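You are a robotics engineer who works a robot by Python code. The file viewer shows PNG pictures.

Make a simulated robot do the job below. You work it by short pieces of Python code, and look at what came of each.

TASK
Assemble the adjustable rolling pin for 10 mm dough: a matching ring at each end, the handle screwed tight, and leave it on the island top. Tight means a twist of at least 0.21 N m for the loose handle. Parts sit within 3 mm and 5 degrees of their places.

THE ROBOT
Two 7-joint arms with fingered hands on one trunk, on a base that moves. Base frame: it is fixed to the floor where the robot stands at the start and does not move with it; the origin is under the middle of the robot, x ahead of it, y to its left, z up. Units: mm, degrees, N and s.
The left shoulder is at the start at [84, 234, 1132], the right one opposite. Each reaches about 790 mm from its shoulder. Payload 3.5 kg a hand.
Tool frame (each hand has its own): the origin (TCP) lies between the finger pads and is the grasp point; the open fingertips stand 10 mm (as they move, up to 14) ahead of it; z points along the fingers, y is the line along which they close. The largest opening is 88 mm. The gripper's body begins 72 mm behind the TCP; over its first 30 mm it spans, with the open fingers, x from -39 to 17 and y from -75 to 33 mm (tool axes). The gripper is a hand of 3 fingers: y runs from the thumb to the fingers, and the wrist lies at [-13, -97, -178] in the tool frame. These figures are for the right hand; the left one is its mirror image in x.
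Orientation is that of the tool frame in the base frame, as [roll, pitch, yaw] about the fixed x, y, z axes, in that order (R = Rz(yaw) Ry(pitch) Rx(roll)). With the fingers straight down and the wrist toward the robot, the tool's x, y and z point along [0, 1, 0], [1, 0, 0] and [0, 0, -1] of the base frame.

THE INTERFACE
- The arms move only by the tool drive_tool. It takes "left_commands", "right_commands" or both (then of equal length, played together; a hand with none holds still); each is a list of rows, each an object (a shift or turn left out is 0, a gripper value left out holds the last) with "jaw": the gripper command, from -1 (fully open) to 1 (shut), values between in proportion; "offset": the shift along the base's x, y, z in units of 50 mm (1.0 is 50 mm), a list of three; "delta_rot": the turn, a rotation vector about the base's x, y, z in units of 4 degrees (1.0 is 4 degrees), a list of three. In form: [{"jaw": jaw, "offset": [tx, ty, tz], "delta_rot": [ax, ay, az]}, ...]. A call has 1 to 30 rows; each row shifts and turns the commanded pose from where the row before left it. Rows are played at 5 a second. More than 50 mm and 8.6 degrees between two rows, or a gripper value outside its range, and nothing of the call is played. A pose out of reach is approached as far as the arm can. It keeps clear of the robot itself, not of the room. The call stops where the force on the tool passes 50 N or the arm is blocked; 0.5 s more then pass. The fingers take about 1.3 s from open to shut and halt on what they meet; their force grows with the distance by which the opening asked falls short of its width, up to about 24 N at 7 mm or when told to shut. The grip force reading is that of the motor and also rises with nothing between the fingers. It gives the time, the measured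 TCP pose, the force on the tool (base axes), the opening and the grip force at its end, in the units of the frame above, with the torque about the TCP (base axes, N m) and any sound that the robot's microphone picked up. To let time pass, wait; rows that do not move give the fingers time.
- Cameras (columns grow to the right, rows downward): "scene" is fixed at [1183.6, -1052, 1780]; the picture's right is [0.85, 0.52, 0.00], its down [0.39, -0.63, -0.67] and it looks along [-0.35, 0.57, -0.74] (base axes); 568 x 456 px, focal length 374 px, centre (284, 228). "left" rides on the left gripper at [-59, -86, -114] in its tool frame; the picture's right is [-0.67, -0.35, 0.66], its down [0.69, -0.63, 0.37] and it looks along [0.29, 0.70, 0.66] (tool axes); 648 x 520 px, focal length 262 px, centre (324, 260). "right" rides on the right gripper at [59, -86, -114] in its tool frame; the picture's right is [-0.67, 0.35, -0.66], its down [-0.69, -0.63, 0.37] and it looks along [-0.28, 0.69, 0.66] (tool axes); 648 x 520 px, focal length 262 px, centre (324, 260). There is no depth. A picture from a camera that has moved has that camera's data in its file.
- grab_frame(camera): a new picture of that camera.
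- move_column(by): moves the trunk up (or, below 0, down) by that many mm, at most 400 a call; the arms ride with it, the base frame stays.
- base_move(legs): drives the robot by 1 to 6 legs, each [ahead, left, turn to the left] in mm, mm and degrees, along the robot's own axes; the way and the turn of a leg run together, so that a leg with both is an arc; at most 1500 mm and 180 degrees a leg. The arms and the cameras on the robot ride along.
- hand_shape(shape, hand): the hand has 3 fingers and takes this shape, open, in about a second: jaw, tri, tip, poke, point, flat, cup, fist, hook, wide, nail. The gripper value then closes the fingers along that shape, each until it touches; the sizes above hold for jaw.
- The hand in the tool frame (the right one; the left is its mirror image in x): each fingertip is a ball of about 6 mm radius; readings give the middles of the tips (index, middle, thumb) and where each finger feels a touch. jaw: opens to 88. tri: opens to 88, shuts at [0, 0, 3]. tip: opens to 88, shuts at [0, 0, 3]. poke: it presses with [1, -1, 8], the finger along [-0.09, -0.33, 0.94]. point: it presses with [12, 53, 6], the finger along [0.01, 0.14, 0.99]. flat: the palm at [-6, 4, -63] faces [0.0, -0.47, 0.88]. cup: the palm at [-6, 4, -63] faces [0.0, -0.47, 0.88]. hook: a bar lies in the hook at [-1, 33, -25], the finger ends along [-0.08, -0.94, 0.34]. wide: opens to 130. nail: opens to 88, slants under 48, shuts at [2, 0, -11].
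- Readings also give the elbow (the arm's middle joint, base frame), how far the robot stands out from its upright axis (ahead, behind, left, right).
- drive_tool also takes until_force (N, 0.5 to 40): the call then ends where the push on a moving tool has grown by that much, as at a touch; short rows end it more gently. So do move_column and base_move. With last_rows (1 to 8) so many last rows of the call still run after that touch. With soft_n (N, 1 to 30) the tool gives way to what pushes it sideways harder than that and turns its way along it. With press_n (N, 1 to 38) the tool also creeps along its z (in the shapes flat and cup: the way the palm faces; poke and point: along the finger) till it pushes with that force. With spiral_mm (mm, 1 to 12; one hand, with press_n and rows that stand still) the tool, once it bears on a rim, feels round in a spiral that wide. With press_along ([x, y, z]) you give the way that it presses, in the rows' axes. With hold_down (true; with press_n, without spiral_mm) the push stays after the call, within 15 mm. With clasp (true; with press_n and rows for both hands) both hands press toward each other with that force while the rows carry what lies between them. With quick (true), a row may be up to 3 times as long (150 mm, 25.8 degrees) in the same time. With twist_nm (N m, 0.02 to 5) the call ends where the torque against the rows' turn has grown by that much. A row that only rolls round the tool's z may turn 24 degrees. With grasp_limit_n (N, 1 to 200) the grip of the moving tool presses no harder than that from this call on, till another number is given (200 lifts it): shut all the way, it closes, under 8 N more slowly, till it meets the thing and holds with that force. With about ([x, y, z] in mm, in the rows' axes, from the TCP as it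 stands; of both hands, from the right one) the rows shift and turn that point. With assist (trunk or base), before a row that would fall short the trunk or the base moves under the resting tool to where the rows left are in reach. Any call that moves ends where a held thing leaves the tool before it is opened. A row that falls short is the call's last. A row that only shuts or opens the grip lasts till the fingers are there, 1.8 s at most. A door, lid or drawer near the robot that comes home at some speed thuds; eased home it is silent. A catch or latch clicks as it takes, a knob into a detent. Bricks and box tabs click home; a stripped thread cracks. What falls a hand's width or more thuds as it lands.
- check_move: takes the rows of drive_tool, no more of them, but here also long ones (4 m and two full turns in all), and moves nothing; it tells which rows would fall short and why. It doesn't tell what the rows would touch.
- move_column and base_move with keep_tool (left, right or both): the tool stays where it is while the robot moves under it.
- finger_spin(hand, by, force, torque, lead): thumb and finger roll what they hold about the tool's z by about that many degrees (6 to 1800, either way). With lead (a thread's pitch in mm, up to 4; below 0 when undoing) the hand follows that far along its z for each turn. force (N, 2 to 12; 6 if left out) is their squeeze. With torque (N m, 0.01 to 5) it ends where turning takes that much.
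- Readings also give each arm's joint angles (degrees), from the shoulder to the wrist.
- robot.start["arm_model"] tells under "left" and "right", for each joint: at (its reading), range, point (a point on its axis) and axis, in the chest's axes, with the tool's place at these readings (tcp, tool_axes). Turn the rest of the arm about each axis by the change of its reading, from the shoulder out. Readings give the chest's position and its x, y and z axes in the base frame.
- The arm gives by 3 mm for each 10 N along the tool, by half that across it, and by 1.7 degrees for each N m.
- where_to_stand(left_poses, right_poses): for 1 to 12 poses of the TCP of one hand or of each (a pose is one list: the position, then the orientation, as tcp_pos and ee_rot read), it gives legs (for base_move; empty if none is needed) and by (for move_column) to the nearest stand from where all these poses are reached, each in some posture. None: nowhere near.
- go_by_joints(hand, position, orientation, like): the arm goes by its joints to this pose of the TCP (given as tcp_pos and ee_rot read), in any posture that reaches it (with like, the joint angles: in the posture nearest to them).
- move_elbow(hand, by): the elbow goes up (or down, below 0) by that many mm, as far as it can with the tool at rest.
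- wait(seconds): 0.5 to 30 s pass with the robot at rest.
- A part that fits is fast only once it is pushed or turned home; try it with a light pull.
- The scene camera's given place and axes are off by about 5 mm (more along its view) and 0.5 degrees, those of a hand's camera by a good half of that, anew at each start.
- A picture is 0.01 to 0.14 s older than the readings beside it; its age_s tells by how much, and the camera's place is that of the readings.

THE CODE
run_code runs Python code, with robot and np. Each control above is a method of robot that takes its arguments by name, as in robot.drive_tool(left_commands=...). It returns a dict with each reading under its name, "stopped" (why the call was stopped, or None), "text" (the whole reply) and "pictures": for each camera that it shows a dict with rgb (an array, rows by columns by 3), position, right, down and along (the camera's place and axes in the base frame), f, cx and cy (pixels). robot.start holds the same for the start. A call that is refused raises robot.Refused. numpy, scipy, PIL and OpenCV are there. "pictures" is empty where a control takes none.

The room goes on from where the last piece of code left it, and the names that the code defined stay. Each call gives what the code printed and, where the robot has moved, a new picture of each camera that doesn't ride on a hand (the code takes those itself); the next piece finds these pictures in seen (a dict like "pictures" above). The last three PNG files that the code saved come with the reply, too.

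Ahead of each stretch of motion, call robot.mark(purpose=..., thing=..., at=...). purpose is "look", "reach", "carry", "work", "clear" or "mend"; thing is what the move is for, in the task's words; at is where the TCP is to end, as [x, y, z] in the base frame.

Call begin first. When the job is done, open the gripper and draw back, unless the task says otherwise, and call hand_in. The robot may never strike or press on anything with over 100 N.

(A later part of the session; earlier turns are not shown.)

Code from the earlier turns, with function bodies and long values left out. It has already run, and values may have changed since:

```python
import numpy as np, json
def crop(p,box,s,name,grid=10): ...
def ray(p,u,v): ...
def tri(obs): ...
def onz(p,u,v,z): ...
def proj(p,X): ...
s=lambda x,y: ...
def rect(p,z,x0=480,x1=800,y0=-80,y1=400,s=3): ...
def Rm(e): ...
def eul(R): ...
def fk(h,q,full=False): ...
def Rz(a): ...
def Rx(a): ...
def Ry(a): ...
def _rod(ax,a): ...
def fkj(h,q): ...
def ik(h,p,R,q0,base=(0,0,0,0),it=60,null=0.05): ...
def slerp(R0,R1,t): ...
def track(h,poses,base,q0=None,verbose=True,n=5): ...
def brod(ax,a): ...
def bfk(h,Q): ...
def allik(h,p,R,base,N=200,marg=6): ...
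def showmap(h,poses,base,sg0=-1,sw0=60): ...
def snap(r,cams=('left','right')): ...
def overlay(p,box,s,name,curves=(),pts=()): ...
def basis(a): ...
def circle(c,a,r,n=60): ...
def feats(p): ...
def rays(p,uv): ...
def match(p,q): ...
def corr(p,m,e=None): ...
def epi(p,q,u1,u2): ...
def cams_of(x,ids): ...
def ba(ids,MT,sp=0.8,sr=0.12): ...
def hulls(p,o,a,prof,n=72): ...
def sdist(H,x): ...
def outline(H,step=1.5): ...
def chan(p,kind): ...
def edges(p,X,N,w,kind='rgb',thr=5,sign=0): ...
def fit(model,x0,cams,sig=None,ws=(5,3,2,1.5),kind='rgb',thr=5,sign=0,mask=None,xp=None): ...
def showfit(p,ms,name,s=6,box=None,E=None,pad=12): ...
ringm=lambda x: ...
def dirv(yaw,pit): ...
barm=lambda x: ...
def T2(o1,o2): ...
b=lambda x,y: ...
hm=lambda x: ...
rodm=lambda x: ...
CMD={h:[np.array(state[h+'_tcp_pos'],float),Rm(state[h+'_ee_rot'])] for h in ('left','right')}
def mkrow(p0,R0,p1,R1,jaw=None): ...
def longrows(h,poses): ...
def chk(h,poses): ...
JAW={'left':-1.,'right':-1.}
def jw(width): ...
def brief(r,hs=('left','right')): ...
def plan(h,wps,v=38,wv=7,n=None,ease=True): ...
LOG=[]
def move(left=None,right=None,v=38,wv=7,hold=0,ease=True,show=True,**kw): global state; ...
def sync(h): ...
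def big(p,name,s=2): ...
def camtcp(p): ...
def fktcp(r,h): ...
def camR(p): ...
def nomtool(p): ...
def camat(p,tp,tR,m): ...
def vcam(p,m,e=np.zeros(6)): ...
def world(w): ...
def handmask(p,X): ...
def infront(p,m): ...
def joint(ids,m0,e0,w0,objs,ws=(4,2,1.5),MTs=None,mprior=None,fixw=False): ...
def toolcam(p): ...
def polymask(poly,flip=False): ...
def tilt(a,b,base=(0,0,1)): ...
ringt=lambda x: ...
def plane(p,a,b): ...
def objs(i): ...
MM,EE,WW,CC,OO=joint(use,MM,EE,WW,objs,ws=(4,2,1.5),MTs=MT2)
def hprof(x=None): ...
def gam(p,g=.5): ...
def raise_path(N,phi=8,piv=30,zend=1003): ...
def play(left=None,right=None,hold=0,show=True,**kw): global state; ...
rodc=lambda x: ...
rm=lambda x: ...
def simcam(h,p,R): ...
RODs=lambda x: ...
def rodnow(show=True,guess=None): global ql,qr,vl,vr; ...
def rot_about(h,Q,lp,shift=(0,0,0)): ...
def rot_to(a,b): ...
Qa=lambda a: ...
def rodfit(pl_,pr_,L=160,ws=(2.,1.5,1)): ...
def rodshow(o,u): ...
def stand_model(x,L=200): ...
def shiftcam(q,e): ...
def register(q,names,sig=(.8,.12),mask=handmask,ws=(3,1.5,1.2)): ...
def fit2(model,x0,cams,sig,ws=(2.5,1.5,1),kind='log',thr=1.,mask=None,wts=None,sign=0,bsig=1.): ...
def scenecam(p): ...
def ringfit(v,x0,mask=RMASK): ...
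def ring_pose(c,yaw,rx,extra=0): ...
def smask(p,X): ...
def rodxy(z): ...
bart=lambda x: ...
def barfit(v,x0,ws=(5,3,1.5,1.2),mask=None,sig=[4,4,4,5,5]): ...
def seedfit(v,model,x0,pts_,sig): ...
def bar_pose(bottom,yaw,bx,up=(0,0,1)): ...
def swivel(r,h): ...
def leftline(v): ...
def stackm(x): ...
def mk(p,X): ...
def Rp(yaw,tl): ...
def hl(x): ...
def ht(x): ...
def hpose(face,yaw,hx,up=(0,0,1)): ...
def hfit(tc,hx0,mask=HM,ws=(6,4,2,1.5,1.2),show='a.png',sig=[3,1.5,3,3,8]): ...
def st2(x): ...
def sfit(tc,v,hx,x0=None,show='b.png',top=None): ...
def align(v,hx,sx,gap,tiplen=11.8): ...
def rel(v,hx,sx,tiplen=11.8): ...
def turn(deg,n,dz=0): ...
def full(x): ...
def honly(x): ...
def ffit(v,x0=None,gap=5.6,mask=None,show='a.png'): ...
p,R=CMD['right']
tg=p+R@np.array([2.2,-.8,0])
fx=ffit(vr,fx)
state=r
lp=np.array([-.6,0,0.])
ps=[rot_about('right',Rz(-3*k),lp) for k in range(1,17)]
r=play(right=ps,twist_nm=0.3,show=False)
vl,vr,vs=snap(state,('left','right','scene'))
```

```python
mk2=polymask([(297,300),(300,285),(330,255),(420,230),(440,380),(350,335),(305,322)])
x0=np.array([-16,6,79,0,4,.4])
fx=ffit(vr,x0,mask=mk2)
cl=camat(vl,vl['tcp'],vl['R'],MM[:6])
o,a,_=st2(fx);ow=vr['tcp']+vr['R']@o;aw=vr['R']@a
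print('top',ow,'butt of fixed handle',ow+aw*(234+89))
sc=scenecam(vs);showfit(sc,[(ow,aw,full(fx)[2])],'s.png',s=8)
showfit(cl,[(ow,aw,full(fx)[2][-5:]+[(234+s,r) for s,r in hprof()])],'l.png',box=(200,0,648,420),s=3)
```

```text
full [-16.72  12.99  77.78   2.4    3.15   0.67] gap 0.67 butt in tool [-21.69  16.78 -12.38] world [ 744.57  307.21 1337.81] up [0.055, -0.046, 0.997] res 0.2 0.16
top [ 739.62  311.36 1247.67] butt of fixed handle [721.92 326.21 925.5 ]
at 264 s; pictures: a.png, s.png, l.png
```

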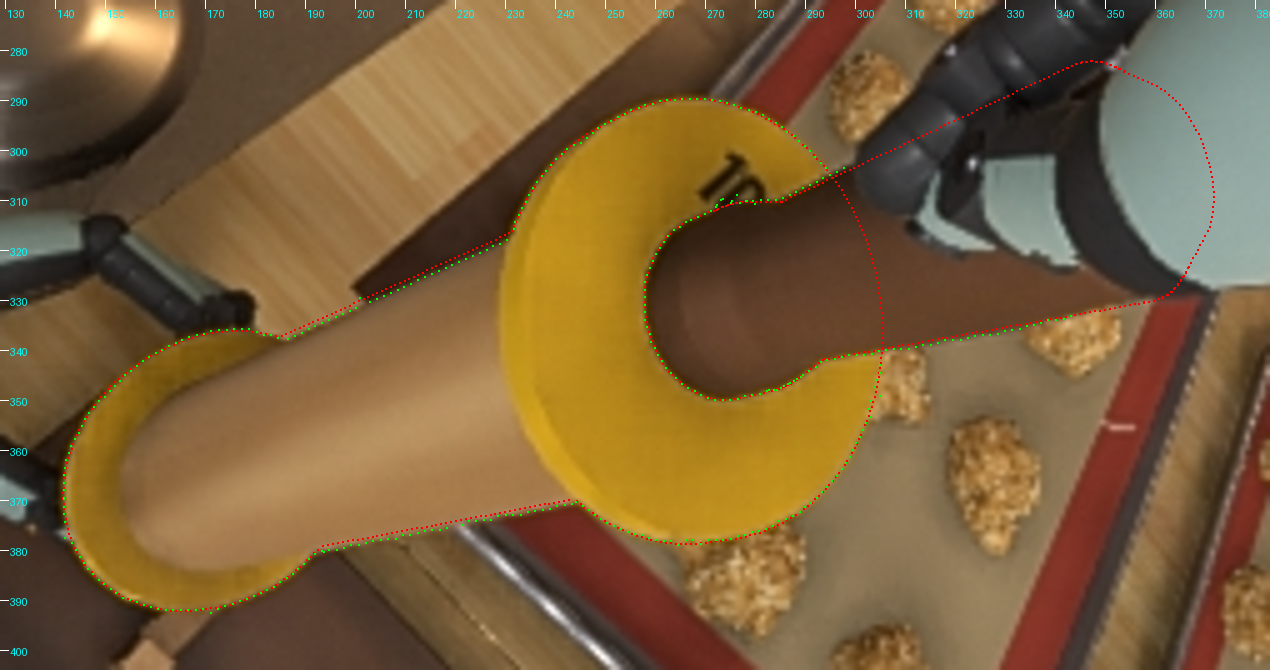

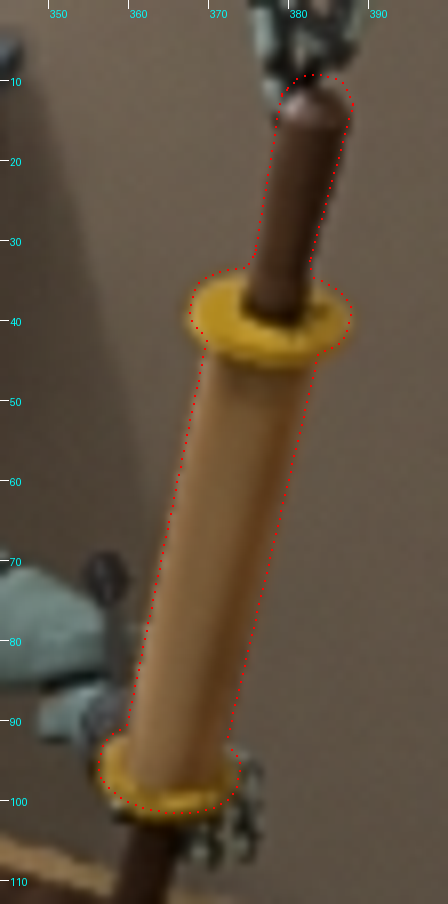

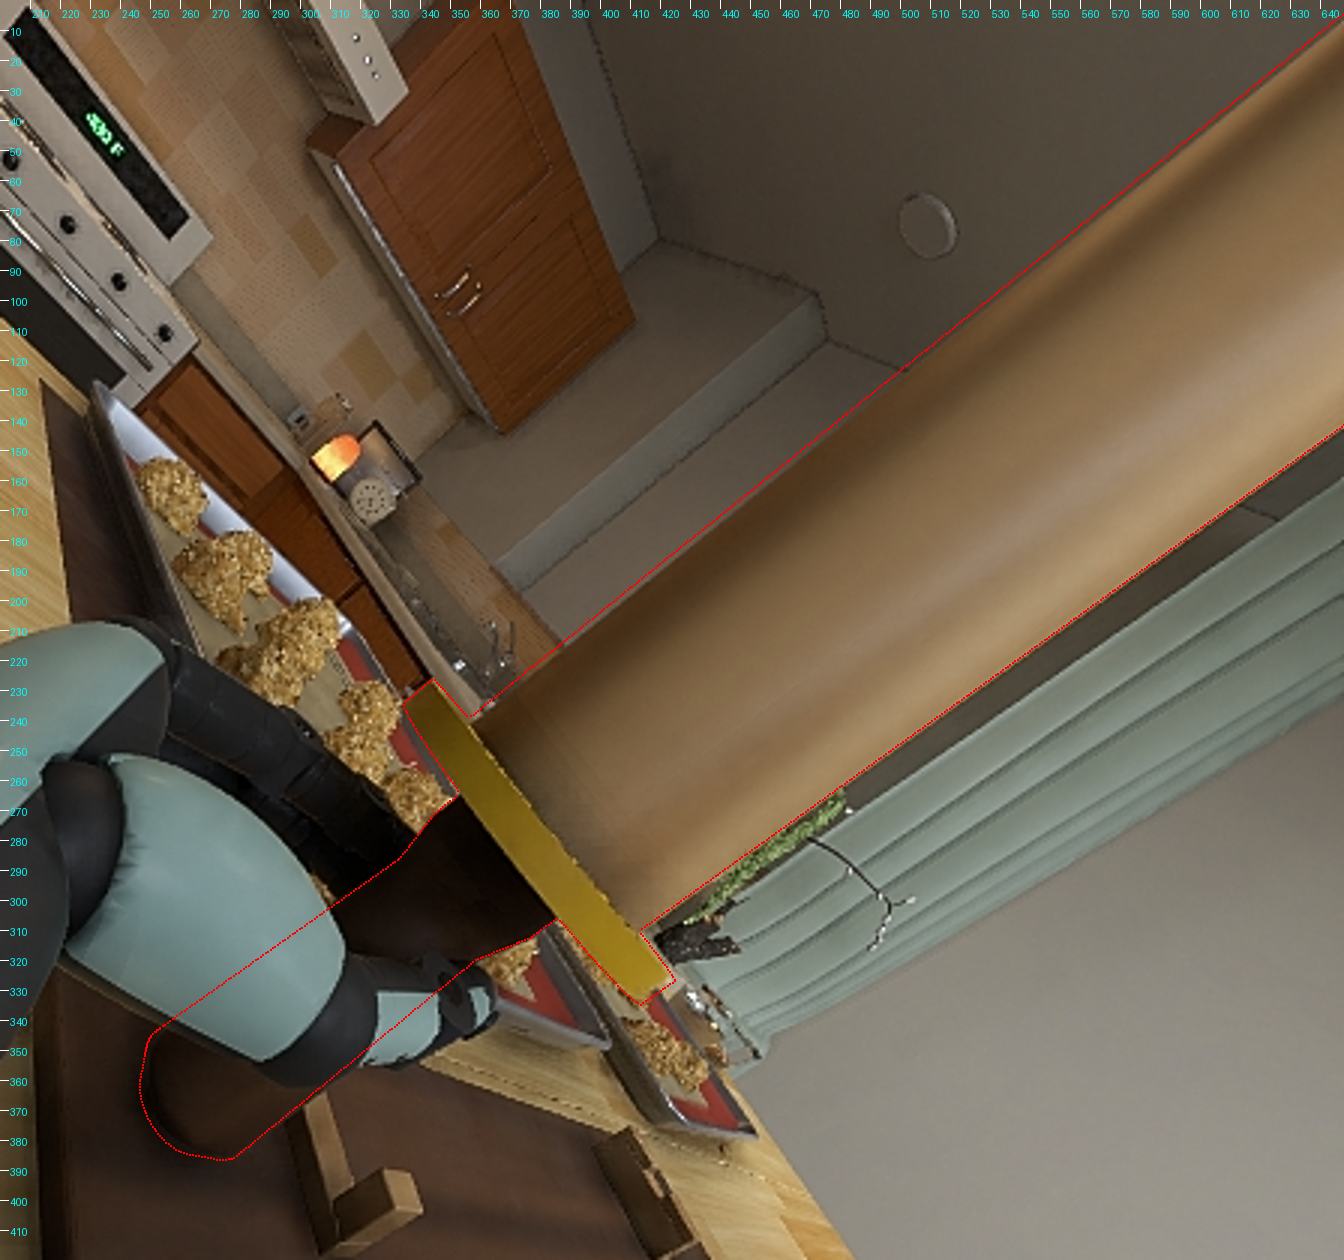

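```python
vr2,=snap(state,('right',));fx2=ffit(vr2,fx,mask=mk2,show=None)
o,a,_=st2(fx2);BUTT=vr2['tcp']+vr2['R']@(o-a*(fx2[5]+88.5));UP=vr2['R']@-a
sync('right');p,R=CMD['right']
YT=55
robot.mark(purpose='mend',thing='loose handle',at=[float(v) for v in BUTT-UP*22])
way=[(p+[-2,2,14],R),(p+[0,0,28],Rp(25,0)),(BUTT+UP*18,Rp(YT,0))]
c=robot.check_move(right_commands=longrows('right',way+[(BUTT-UP*22,Rp(YT,0)),(np.array([724,324,1315.]),Rp(YT,0)),(np.array([724,324,1315.]),Rp(YT-45,0)),(np.array([724,324,1315.]),Rp(YT-90,0))]));print(c['text'])
if c['text'].startswith('every') and np.linalg.norm(fx2[:3]-fx[:3])<3:
    r=move(right=way,v=22,wv=7.5,show=False);brief(r)
    r=robot.hand_shape(shape='jaw',hand='right');state=r;LOG.append(r);JAW['right']=-1;brief(r,('right',))
    vl,vr,vs=snap(state,('left','right','scene'))
    o_=vr['R'].T@(BUTT-UP*89-vr['tcp']);a_=vr['R'].T@-UP
    fx=ffit(vr,np.r_[o_,np.degrees(-a_[1]),np.degrees(np.arctan2(a_[0],a_[2])),.4])
```

```text
full [-16.73  13.    77.81   2.41   3.15   0.68] gap 0.68 butt in tool [-21.7   16.8  -12.35] world [ 744.59  307.2  1337.79] up [0.055, -0.046, 0.997] res 0.2 0.16
every row is in reach
right fingertips at the last pose, as now bent (base frame): [[724.0, 325.0, 1313.0], [718.0, 319.0, 1365.0], [722.0, 319.0, 1314.0]]
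t 266.4 stopped: None
  left p [726.0, 324.7, 987.9] rot [-21.2, 82.7, -109.5] F [-0.2, 0.0, 1.0] T [0.0, 0.01, 0.01] w 20.3 gf 20.1 
    q [16.4, 18.2, -18.7, 79.6, 132.8, -37.7, 4.9] cmd [725.5 325.  987.7] tips [[-2.6, 15.5, 3.6], [8.2, 17.4, 4.0], [0.3, -18.3, 2.2]]
  right p [744.7, 306.2, 1354.8] rot [-179.9, 0.0, 145.0] F [0.0, -1.1, -0.1] T [0.05, 0.02, -0.01] w 0.0 gf 23.7 
    q [105.3, 28.0, -48.8, 61.2, 120.7, -100.1, 34.2] cmd [ 745.51  306.42 1354.54] tips [[4.4, -9.4, -2.9], [-7.3, 0.5, -49.7], [-4.4, 9.4, -4.2]]
  >> left_touch: [[-2.9, 12.6, 4.3], [7.4, 14.1, 3.0], [-0.1, -16.0, 1.0]] | right joints allow a turn about the tool's z of: [100.0, -40.0]
t 267.3 stopped: None
  right p [744.6, 306.1, 1354.8] rot [180.0, 0.1, 145.0] F [0.3, 0.0, -0.7] T [0.0, 0.02, -0.04] w 82.1 gf 0.0 
    q [105.3, 28.1, -48.9, 61.3, 120.6, -100.1, 34.3] cmd [ 745.51  306.42 1354.54] tips [[4.0, 46.8, 3.2], [-8.8, 47.2, 3.8], [-0.1, -45.8, 2.8]]
  >> left_touch: [[-3.2, 12.9, 3.8], [7.4, 13.8, 2.4], [-0.5, -15.5, 2.3]]
full [ 13.43   1.83 107.7   -0.41   2.98  -0.19] gap -0.19 butt in tool [ 8.77  1.18 18.31] world [ 738.12  312.08 1336.48] up [0.037, -0.035, 0.999] res 0.34 0.16
at 267 s; pictures: scene, a.png
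```

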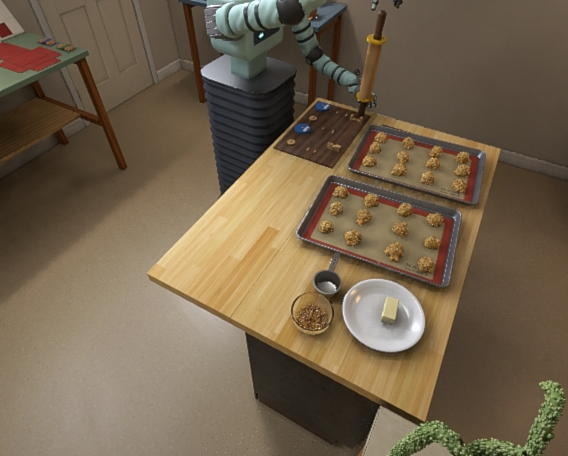

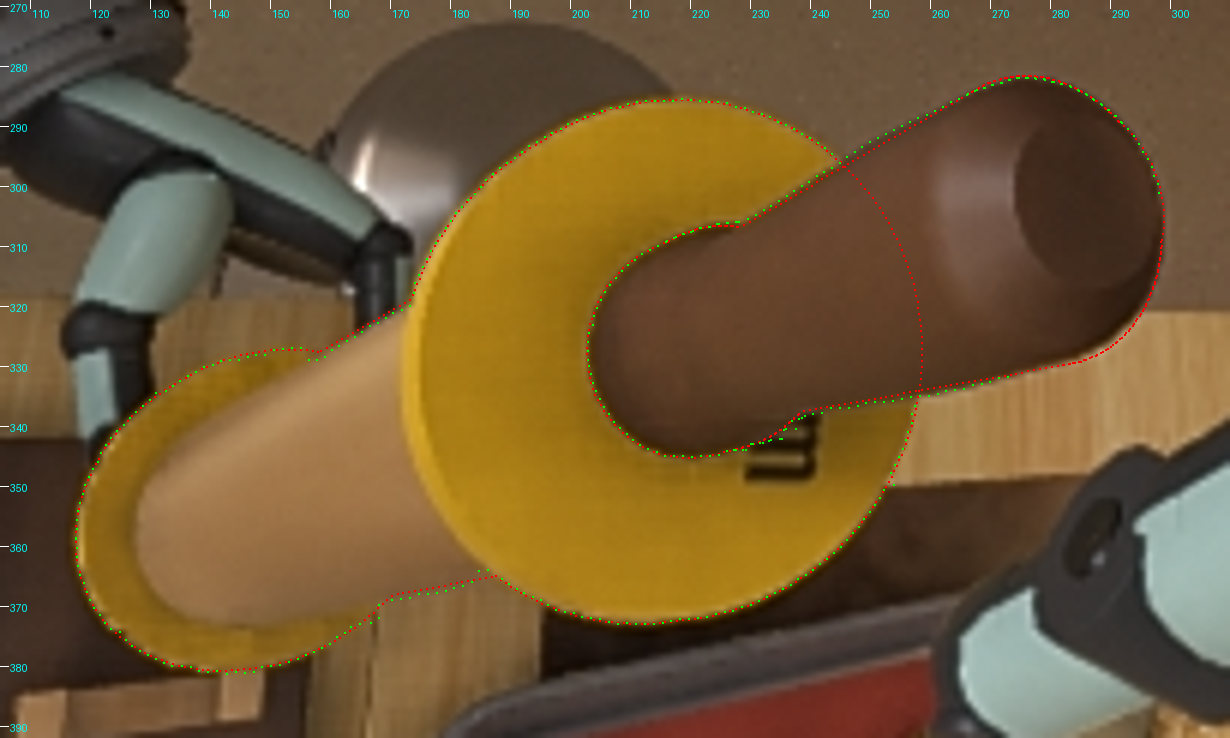

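```python
o,a,_=st2(fx);gp=o-a*(88.5-25)     # point on the axis to be pinched
d=gp-np.array([-1.5,0,3.]);print(d)
p,R=CMD['right'];tg=p+R@d
robot.mark(purpose='mend',thing='loose handle',at=[float(v) for v in tg])
r=move(right=[(p+R@(d*[.85,.85,.35]),R,jw(62)),(tg,R,jw(44))],v=16,show=False);brief(r,('right',))
vr,=snap(state,('right',))
mk3=polymask([(272,360),(276,335),(296,322),(335,318),(345,295),(312,285),(310,250),(440,220),(440,380),(300,385)])
fx=ffit(vr,np.r_[fx[:3]-d,fx[3:]],mask=mk3)
o,a,_=st2(fx);print('axis at the fingertips',o-a*(o[2]-3)/a[2])
```

```text
[11.62  1.37 41.28]
t 268.8 stopped: None
  right p [736.7, 314.7, 1313.7] rot [-179.9, 0.1, 145.0] F [-1.0, -1.3, 0.5] T [0.04, -0.01, 0.0] w 48.5 gf 6.7 
    q [100.2, 29.0, -50.3, 70.0, 116.0, -95.7, 37.3] cmd [ 736.78  314.21 1313.26] tips [[5.9, 28.4, 4.9], [-9.1, 27.6, 3.5], [0.2, -31.3, 3.2]]
  >> left_touch: [[-2.9, 12.7, 3.8], [7.5, 14.7, 2.9], [-0.6, -16.7, 2.2]] | right joints allow a turn about the tool's z of: [100.0, -50.0]
full [ 2.22 -0.05 66.03 -0.4   2.84  0.54] gap 0.54 butt in tool [ -2.25  -0.69 -24.1 ] world [ 738.14  312.9  1337.81] up [0.036, -0.032, 0.999] res 0.29 0.15
axis at the fingertips [-0.91 -0.5   3.  ]
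at 269 s; pictures: scene, a.png
```

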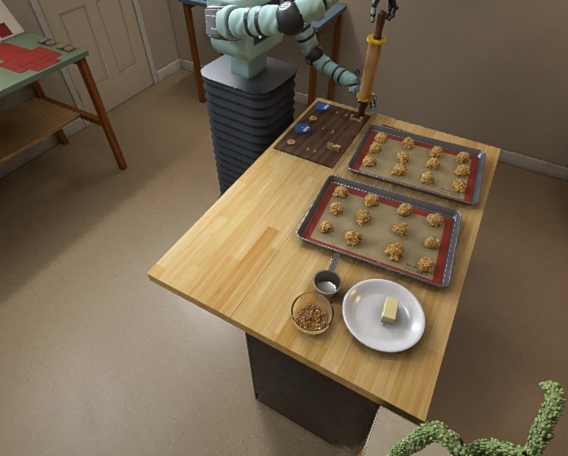

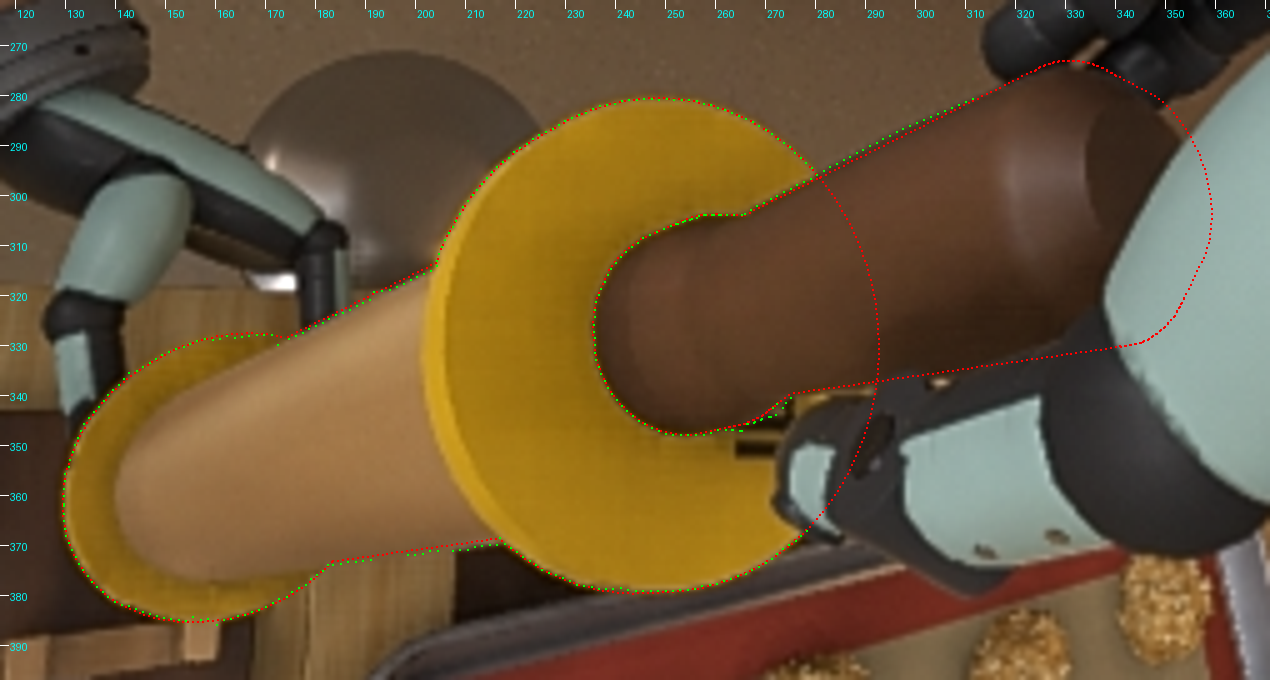

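```python
r=robot.drive_tool(right_commands=[{'jaw':1}],grasp_limit_n=16);state=r;LOG.append(r);JAW['right']=1;brief(r)
if 21<r['right_gripper_width']<32 and not r['stopped']:
    p,R=CMD['right'];up=vr['R']@-a;tg=p+np.array([-up[0],-up[1],0])*(1311-923)*.97
    robot.mark(purpose='mend',thing='rolling pin',at=[float(v) for v in tg])
    r=move(right=[(tg,R)],v=7,show=False);brief(r)
vl,vr=snap(state)
mk4=polymask([(280,350),(282,322),(300,312),(335,312),(345,295),(303,290),(305,250),(440,220),(440,380),(300,385)])
fx=ffit(vr,np.r_[-1,0,66,0,0,.4],mask=mk4)
```

```text
t 270.5 stopped: None
  left p [726.2, 324.6, 988.1] rot [-20.6, 82.7, -108.9] F [0.7, -1.2, 1.7] T [-0.03, 0.02, -0.03] w 20.3 gf 20.1 
    q [16.4, 18.1, -18.7, 79.6, 132.8, -37.8, 4.8] cmd [725.5 325.  987.7] tips [[-2.6, 15.5, 3.6], [9.6, 17.1, 3.6], [0.3, -18.3, 2.2]]
  right p [736.7, 314.8, 1313.6] rot [180.0, 0.0, 145.0] F [0.5, 0.8, -0.3] T [0.01, 0.0, 0.0] w 20.1 gf 16.2 
    q [100.2, 29.0, -50.3, 70.0, 116.0, -95.6, 37.3] cmd [ 736.78  314.21 1313.26] tips [[4.5, 13.7, 3.0], [-10.2, 15.5, 3.0], [0.0, -18.6, 2.1]]
  >> left_mean force: [-0.16, 0.07, 1.34] | left_touch: [[-3.4, 13.7, 4.0], [8.7, 12.6, 2.8], [0.4, -15.6, 1.8]] | right_mean force: [0.01, -0.08, 0.01] | right_touch: [[4.3, 11.2, 2.8], [-9.0, 12.3, 2.7], [0.0, -17.3, 1.8]] | right joints allow a turn about the tool's z of: [100.0, -50.0]
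full [ 0.49 -0.83 66.53 -2.53  1.3   1.86] gap 1.86 butt in tool [ -1.58  -4.87 -24.92] world [ 735.2   309.9  1338.52] up [-0.007, -0.049, 0.999] res 0.11 0.33
at 270 s; pictures: scene, a.png
```

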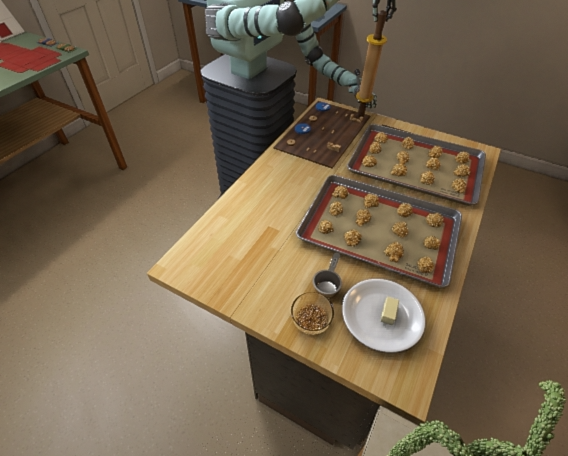

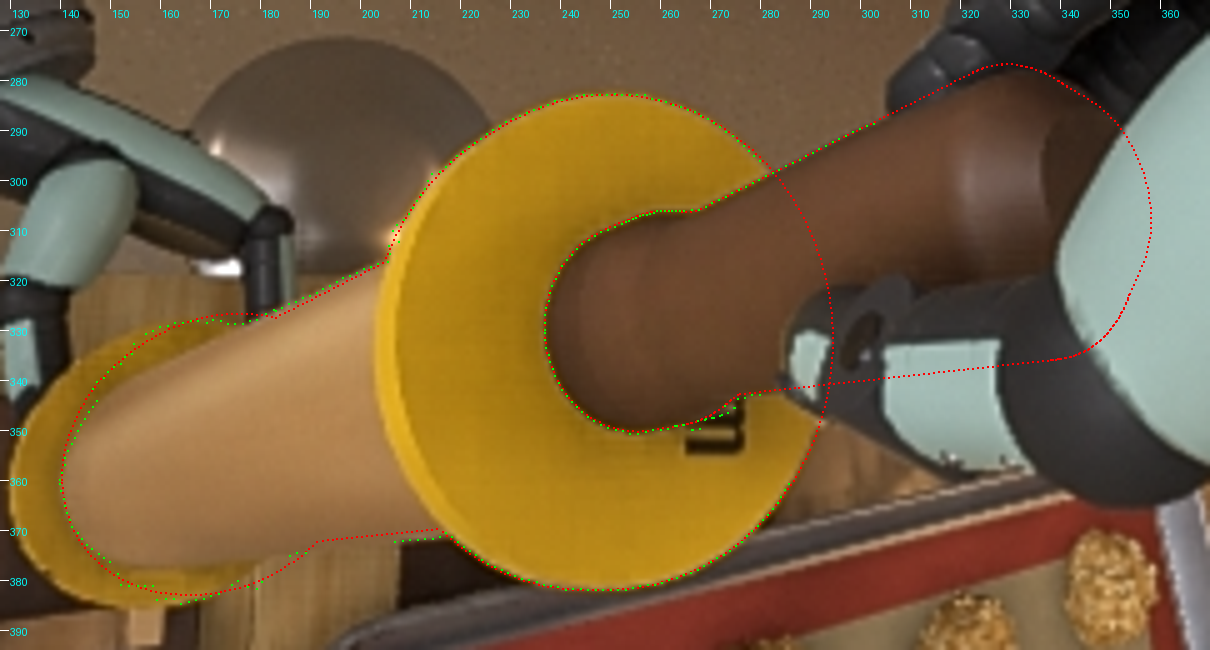

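```python
fx=ffit(vr,np.r_[1.5,-1.5,66,-.4,2.84,.4],mask=mk4,show=None)
o,a,_=st2(fx);lp=o-a*(o[2]-3)/a[2];print('axis at the fingertips',lp)
p,R=CMD['right'];up=vr['R']@-a;tg=p+np.array([-up[0],-up[1],0])*(1311-923)*.97;print(tg)
robot.mark(purpose='mend',thing='rolling pin',at=[float(v) for v in tg])
r=move(right=[(tg,R)],v=7,show=False);brief(r)
vl,vr=snap(state)
fx=ffit(vr,np.r_[lp[:2],66,0,0,.4],mask=mk4);big(vl,'l.png')
```

```text
full [ 0.5  -0.85 65.94 -0.5   3.13  0.57] gap 0.57 butt in tool [ -4.43  -1.65 -24.19] world [ 739.38  310.91 1337.79] up [0.04, -0.039, 0.998] res 0.24 0.12
axis at the fingertips [-2.94 -1.41  3.  ]
[ 721.85  328.71 1313.26]
t 271.8 stopped: None
  left p [725.6, 326.1, 988.2] rot [-20.3, 82.7, -108.8] F [-2.0, 1.9, 3.1] T [0.01, -0.03, -0.06] w 19.7 gf 19.9 
    q [16.4, 18.2, -18.6, 79.5, 133.0, -38.0, 4.8] cmd [725.5 325.  987.7] tips [[-3.3, 15.5, 4.8], [9.6, 17.1, 3.6], [1.0, -19.7, 2.9]]
  right p [719.5, 329.9, 1313.5] rot [180.0, 0.2, 145.0] F [-0.6, -1.1, 1.1] T [-0.01, -0.03, 0.02] w 19.2 gf 16.2 
    q [101.0, 28.3, -51.1, 72.6, 115.5, -95.1, 40.6] cmd [ 721.85  328.71 1313.26] tips [[4.5, 13.7, 3.0], [-10.2, 15.5, 3.0], [0.1, -20.4, 1.2]]
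  >> left_touch: [[-2.6, 12.1, 2.3], [8.3, 13.1, 2.9], [1.1, -17.0, 3.0]] | right_touch: [[3.1, 10.7, 3.8], [-9.2, 12.2, 2.9], [-1.3, -16.0, 1.8]] | right joints allow a turn about the tool's z of: [100.0, -50.0]
full [-3.56 -1.65 65.88  0.05 -0.13  0.52] gap 0.52 butt in tool [ -3.36  -1.57 -24.34] world [ 721.28  326.74 1337.85] up [-0.004, 0.004, 1.0] res 0.25 0.14
at 272 s; pictures: scene, a.png, l.png
```

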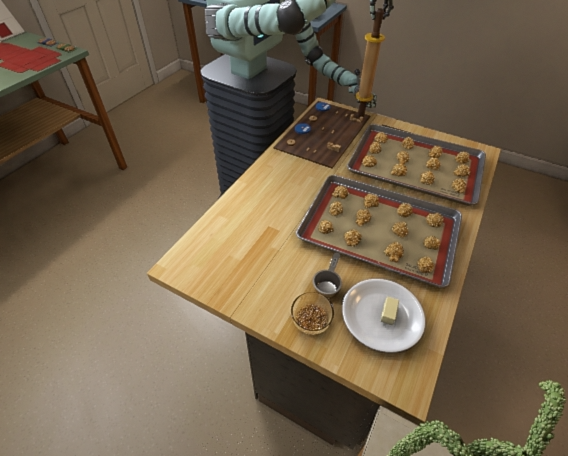

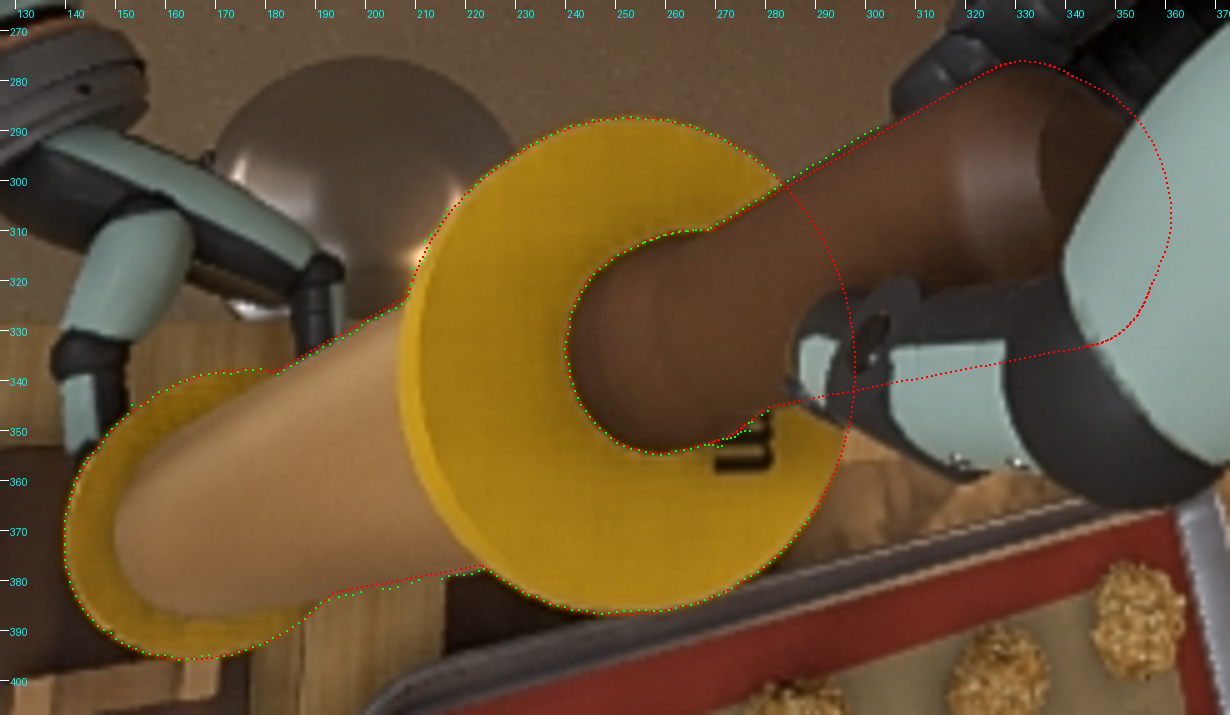

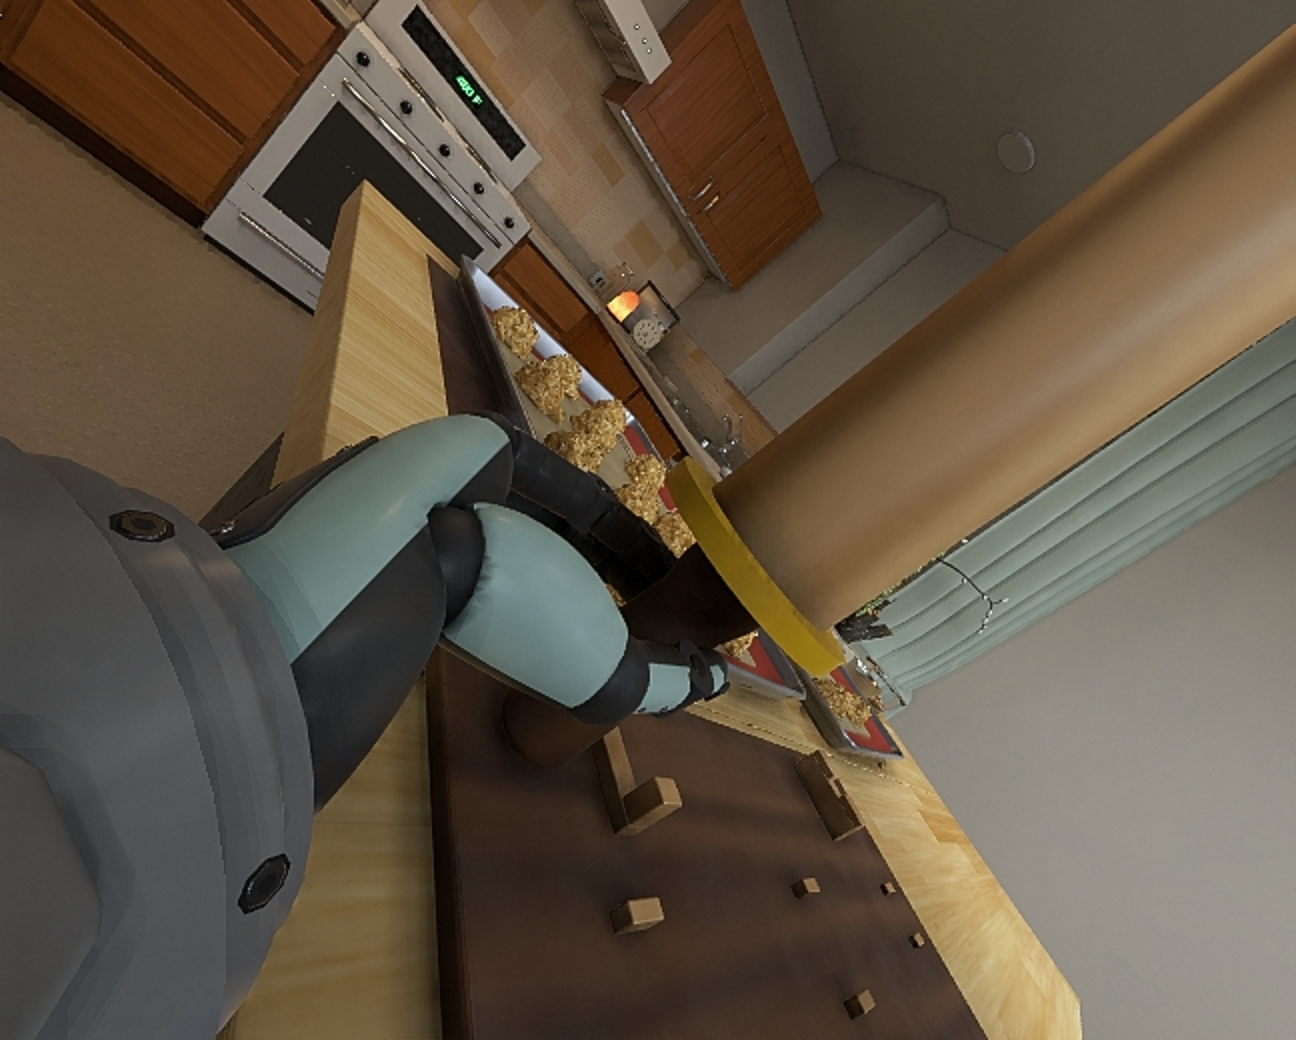

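```python
lp=np.array([-3.3,-1.6,3])
def twist(deg,n,**kw):
    ps=[rot_about('right',Rz(-deg*k/n),lp) for k in range(1,n+1)]
    r=play(right=ps,show=False,**kw);brief(r);return r
robot.mark(purpose='work',thing='loose handle',at=[721.8,328,1313])
V2=vr
r=twist(20,8,twist_nm=0.3,grasp_limit_n=20)
vl,vr=snap(state);fx=ffit(vr,fx,mask=mk4);crop(vl,(230,200,450,400),5,'l.png')
```

```text
t 274.0 stopped: None
  left p [725.8, 326.1, 988.3] rot [-19.8, 82.7, -108.5] F [-1.3, 0.7, 1.5] T [-0.02, -0.03, -0.21] w 19.8 gf 20.5 
    q [16.5, 18.2, -18.7, 79.3, 133.1, -38.3, 4.9] cmd [725.5 325.  987.7] tips [[-3.3, 15.5, 4.8], [9.6, 17.1, 3.6], [1.0, -19.7, 2.9]]
  right p [721.7, 329.3, 1314.0] rot [179.9, 0.0, 125.9] F [0.5, 0.1, 1.9] T [0.05, 0.02, 0.24] w 18.4 gf 20.0 
    q [105.3, 30.1, -58.3, 77.1, 109.9, -95.5, 64.3] cmd [ 723.05  329.13 1313.26] tips [[5.6, 13.3, 3.1], [-8.9, 16.1, 3.5], [-4.6, -18.9, 1.9]]
  >> left_touch: [[-3.0, 13.4, 3.0], [9.4, 13.2, 3.3], [1.0, -15.7, 3.1]] | right_touch: [[3.6, 9.9, 3.2], [-7.2, 13.4, 2.6], [-4.0, -15.9, 1.5]] | right joints allow a turn about the tool's z of: [80.0, -70.0]
full [-4.83 -1.14 65.85  0.03  0.01  0.45] gap 0.45 butt in tool [ -4.84  -1.09 -24.3 ] world [ 723.62  324.71 1338.3 ] up [-0.001, -0.001, 1.0] res 0.16 0.1
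at 274 s; pictures: scene, a.png, l.png
```

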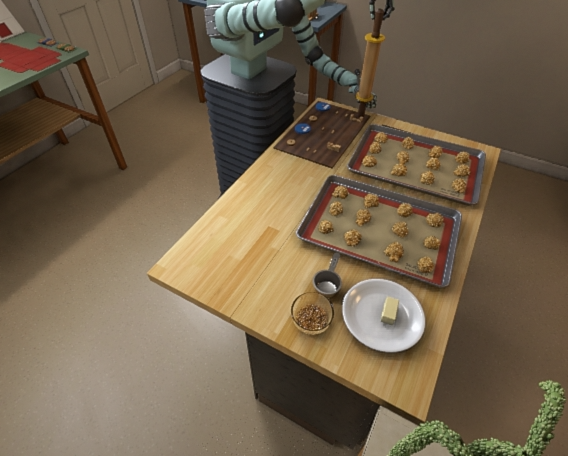

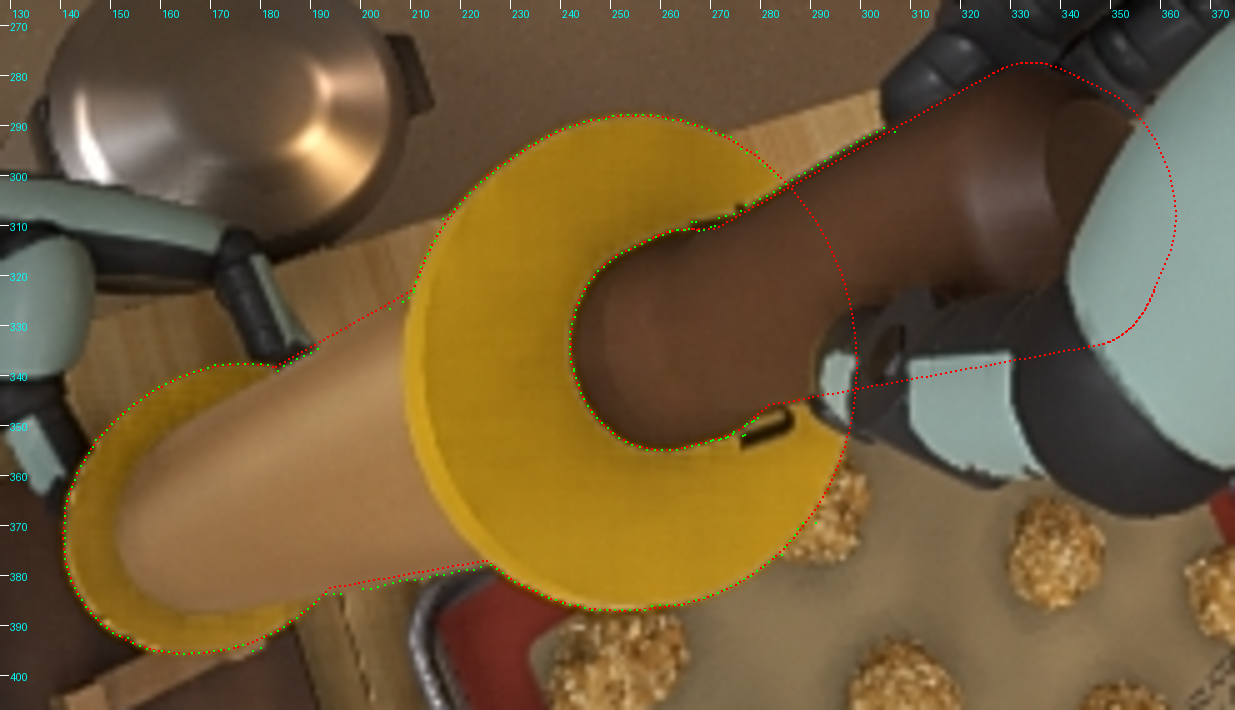

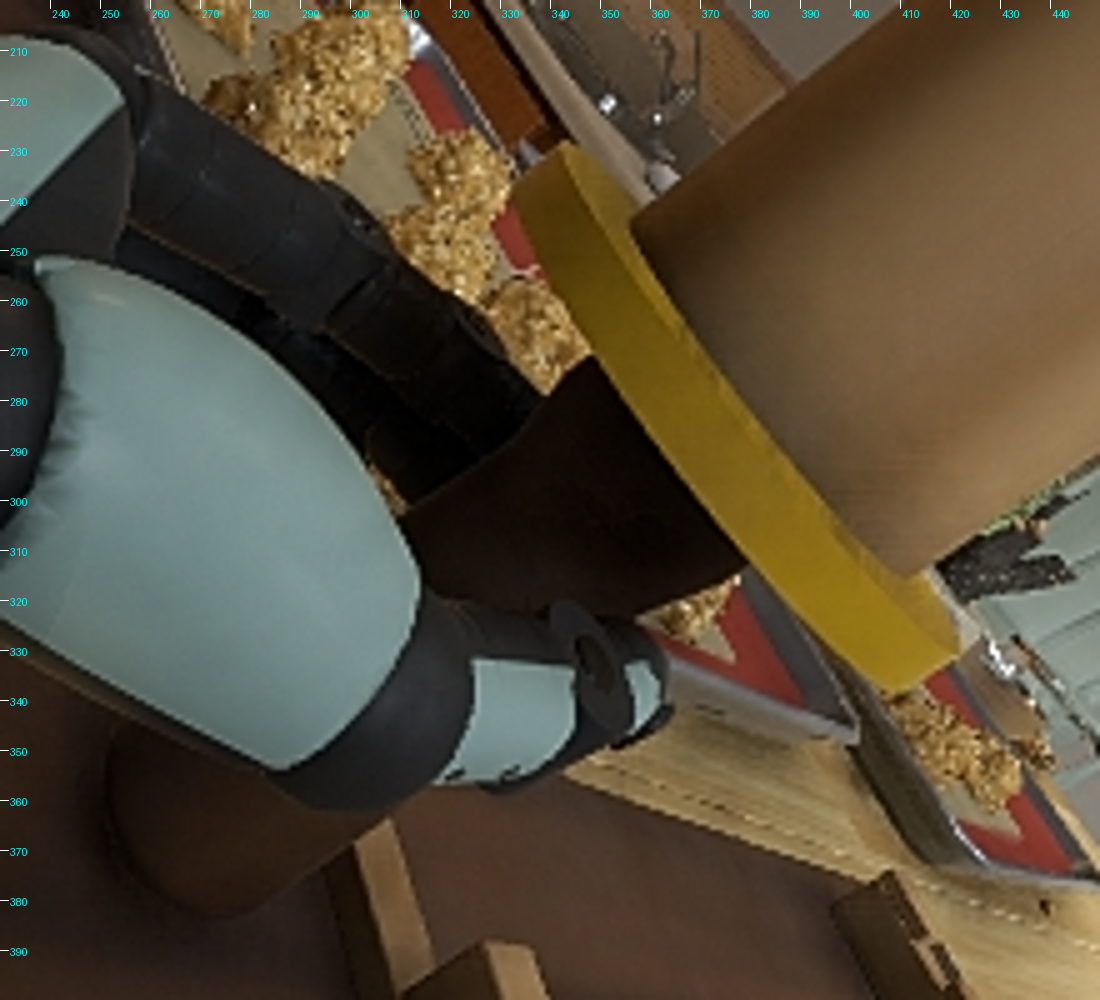

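```python
lp=np.array([-4.6,-1.2,3])
r=twist(10,4,twist_nm=0.12)
vl,vr=snap(state);fx=ffit(vr,fx,mask=mk4)
g=robot.grab_frame(camera='left');print({k:v for k,v in g.items() if k not in('pictures',)})
```

```text
t 275.2 stopped: stopped in row 4 (right hand): the held thing left the tool; the commanded pose is now the measured one
  left p [726.7, 323.3, 989.3] rot [-20.4, 82.8, -108.9] F [-1.2, -2.0, 1.1] T [-0.02, 0.0, 0.01] w 19.7 gf 19.6 
    q [16.5, 18.1, -18.9, 79.8, 132.5, -37.4, 5.0] cmd [725.5 325.  987.7] tips [[-3.3, 15.5, 4.8], [10.0, 17.2, 3.0], [2.1, -20.2, 2.6]]
  right p [723.8, 329.7, 1313.4] rot [179.9, -0.1, 118.1] F [0.1, -0.1, 0.4] T [-0.03, 0.01, -0.03] w 6.6 gf 19.9 
    q [107.6, 30.0, -61.4, 77.7, 108.8, -96.8, 74.0] cmd [ 723.8  329.7 1313.4] tips [[6.1, 6.1, 2.0], [-9.0, 2.1, -1.4], [6.2, 0.3, -1.9]]
  >> left_touch: [[-3.2, 13.5, 3.5], [10.4, 12.8, 3.4], [1.2, -15.7, 3.1]] | right_touch: [-, [-12.4, -1.7, 0.3], -] | right joints allow a turn about the tool's z of: [70.0, -80.0] | stopped in row 4 (right hand): the held thing left the tool; the commanded pose is now the measured one
full [-3.37 -2.07 62.58  0.53 -1.55 -0.94] gap -0.94 butt in tool [ -0.97  -1.26 -26.14] world [ 723.13  328.19 1339.54] up [-0.005, 0.026, 1.0] res 0.58 0.26
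{'stopped': None, 'text': 'taken', 'taken': ''}
at 275 s; pictures: scene, a.png
```

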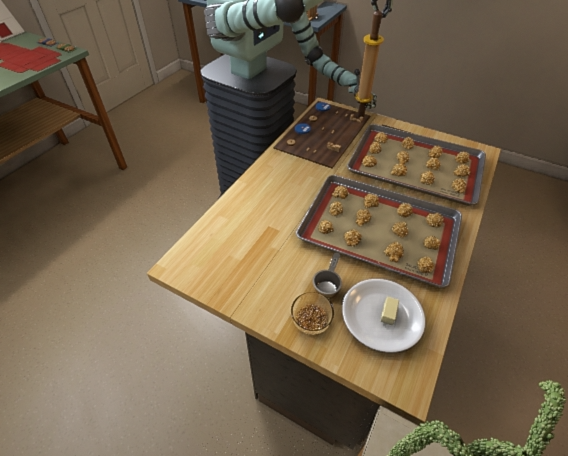

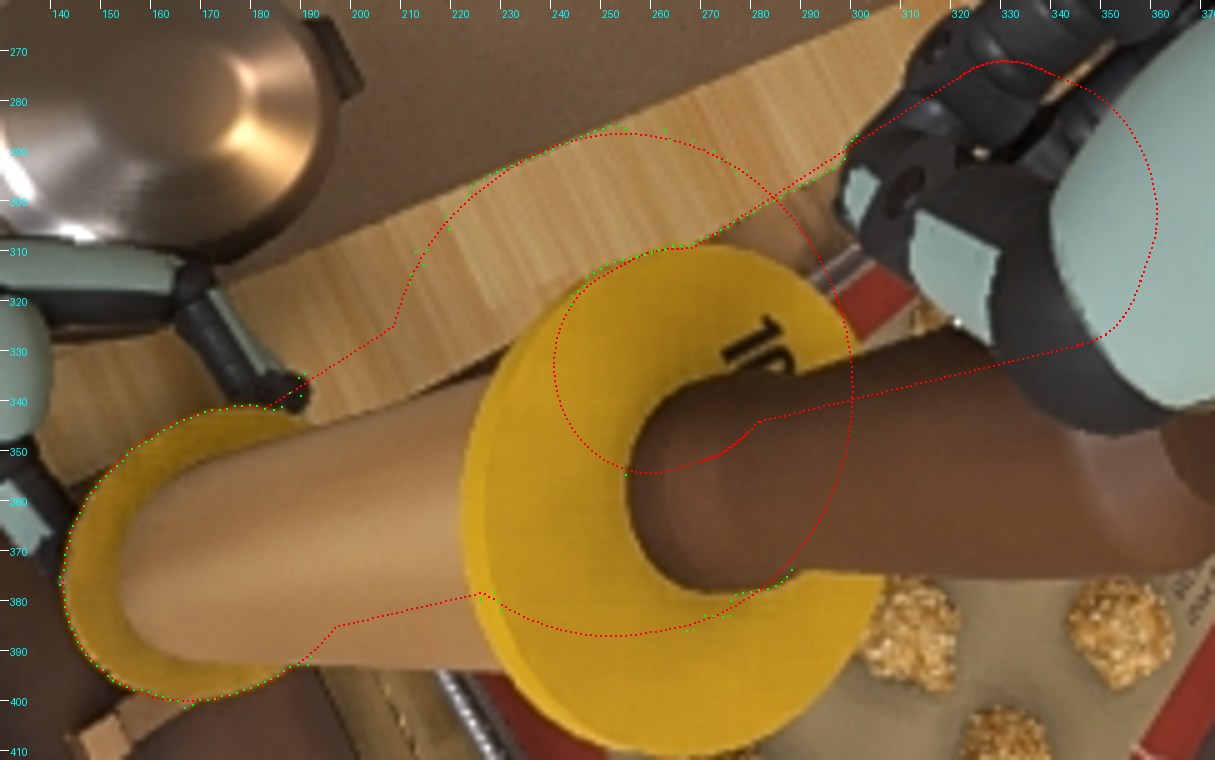

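```python
robot.mark(purpose='mend',thing='loose handle',at=[724,315,1290])
r=robot.drive_tool(right_commands=[{'jaw':jw(72)}]);state=r;LOG.append(r);JAW['right']=jw(72);sync('right');brief(r)
vl,vr,vs=snap(state,('left','right','scene'));big(vr,'r.png');crop(vs,(330,0,410,130),8,'s.png')
cl=camat(vl,vl['tcp'],vl['R'],MM[:6])
def lstack(x):
    u=np.array([x[3],x[4],1.]);u/=np.linalg.norm(u);return (x[:3],u,[(0,35),(7,35),(7,25),(227,25)])
LM=polymask([(0,200),(260,200),(345,275),(330,330),(380,320),(372,360),(300,370),(0,520)])
lx,res,E=fit(lstack,[724,321,1013,0,-.05],[cl],sig=[3,3,3,.05,.05],ws=(14,8,5,3,1.5),mask=LM,thr=3);print(lx,res)
showfit(cl,[lstack(lx)],'l.png',box=(200,0,648,420),s=3,E=E[0])
```

```text
t 276.5 stopped: None
  left p [726.7, 323.1, 988.0] rot [-19.7, 82.8, -108.1] F [1.2, -2.1, -1.7] T [0.03, -0.05, 0.04] w 19.5 gf 20.2 
    q [16.4, 18.0, -18.8, 79.8, 132.5, -37.4, 4.8] cmd [725.5 325.  987.7] tips [[-5.7, 15.0, 4.1], [10.0, 17.8, 3.0], [2.3, -18.9, 4.0]]
  right p [723.9, 329.8, 1313.4] rot [179.9, -0.1, 118.1] F [0.2, -0.8, -0.2] T [-0.05, 0.0, 0.0] w 73.0 gf 0.0 
    q [107.6, 30.1, -61.5, 77.9, 108.8, -96.9, 74.1] cmd [ 723.9  329.8 1313.4] tips [[4.9, 42.4, 3.8], [-9.1, 41.7, 3.9], [-0.2, -43.4, 2.3]]
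  >> left_mean force: [-0.19, -1.23, -1.43] | left_touch: [[-6.4, 12.0, 3.3], [11.6, 13.5, 3.3], [1.3, -16.1, 3.3]] | right_mean force: [0.01, 0.25, 0.06] | right joints allow a turn about the tool's z of: [70.0, -80.0]
[ 719.65  322.28 1012.89   -0.05   -0.09] [0.18]
at 277 s; pictures: scene, r.png, s.png, l.png
```

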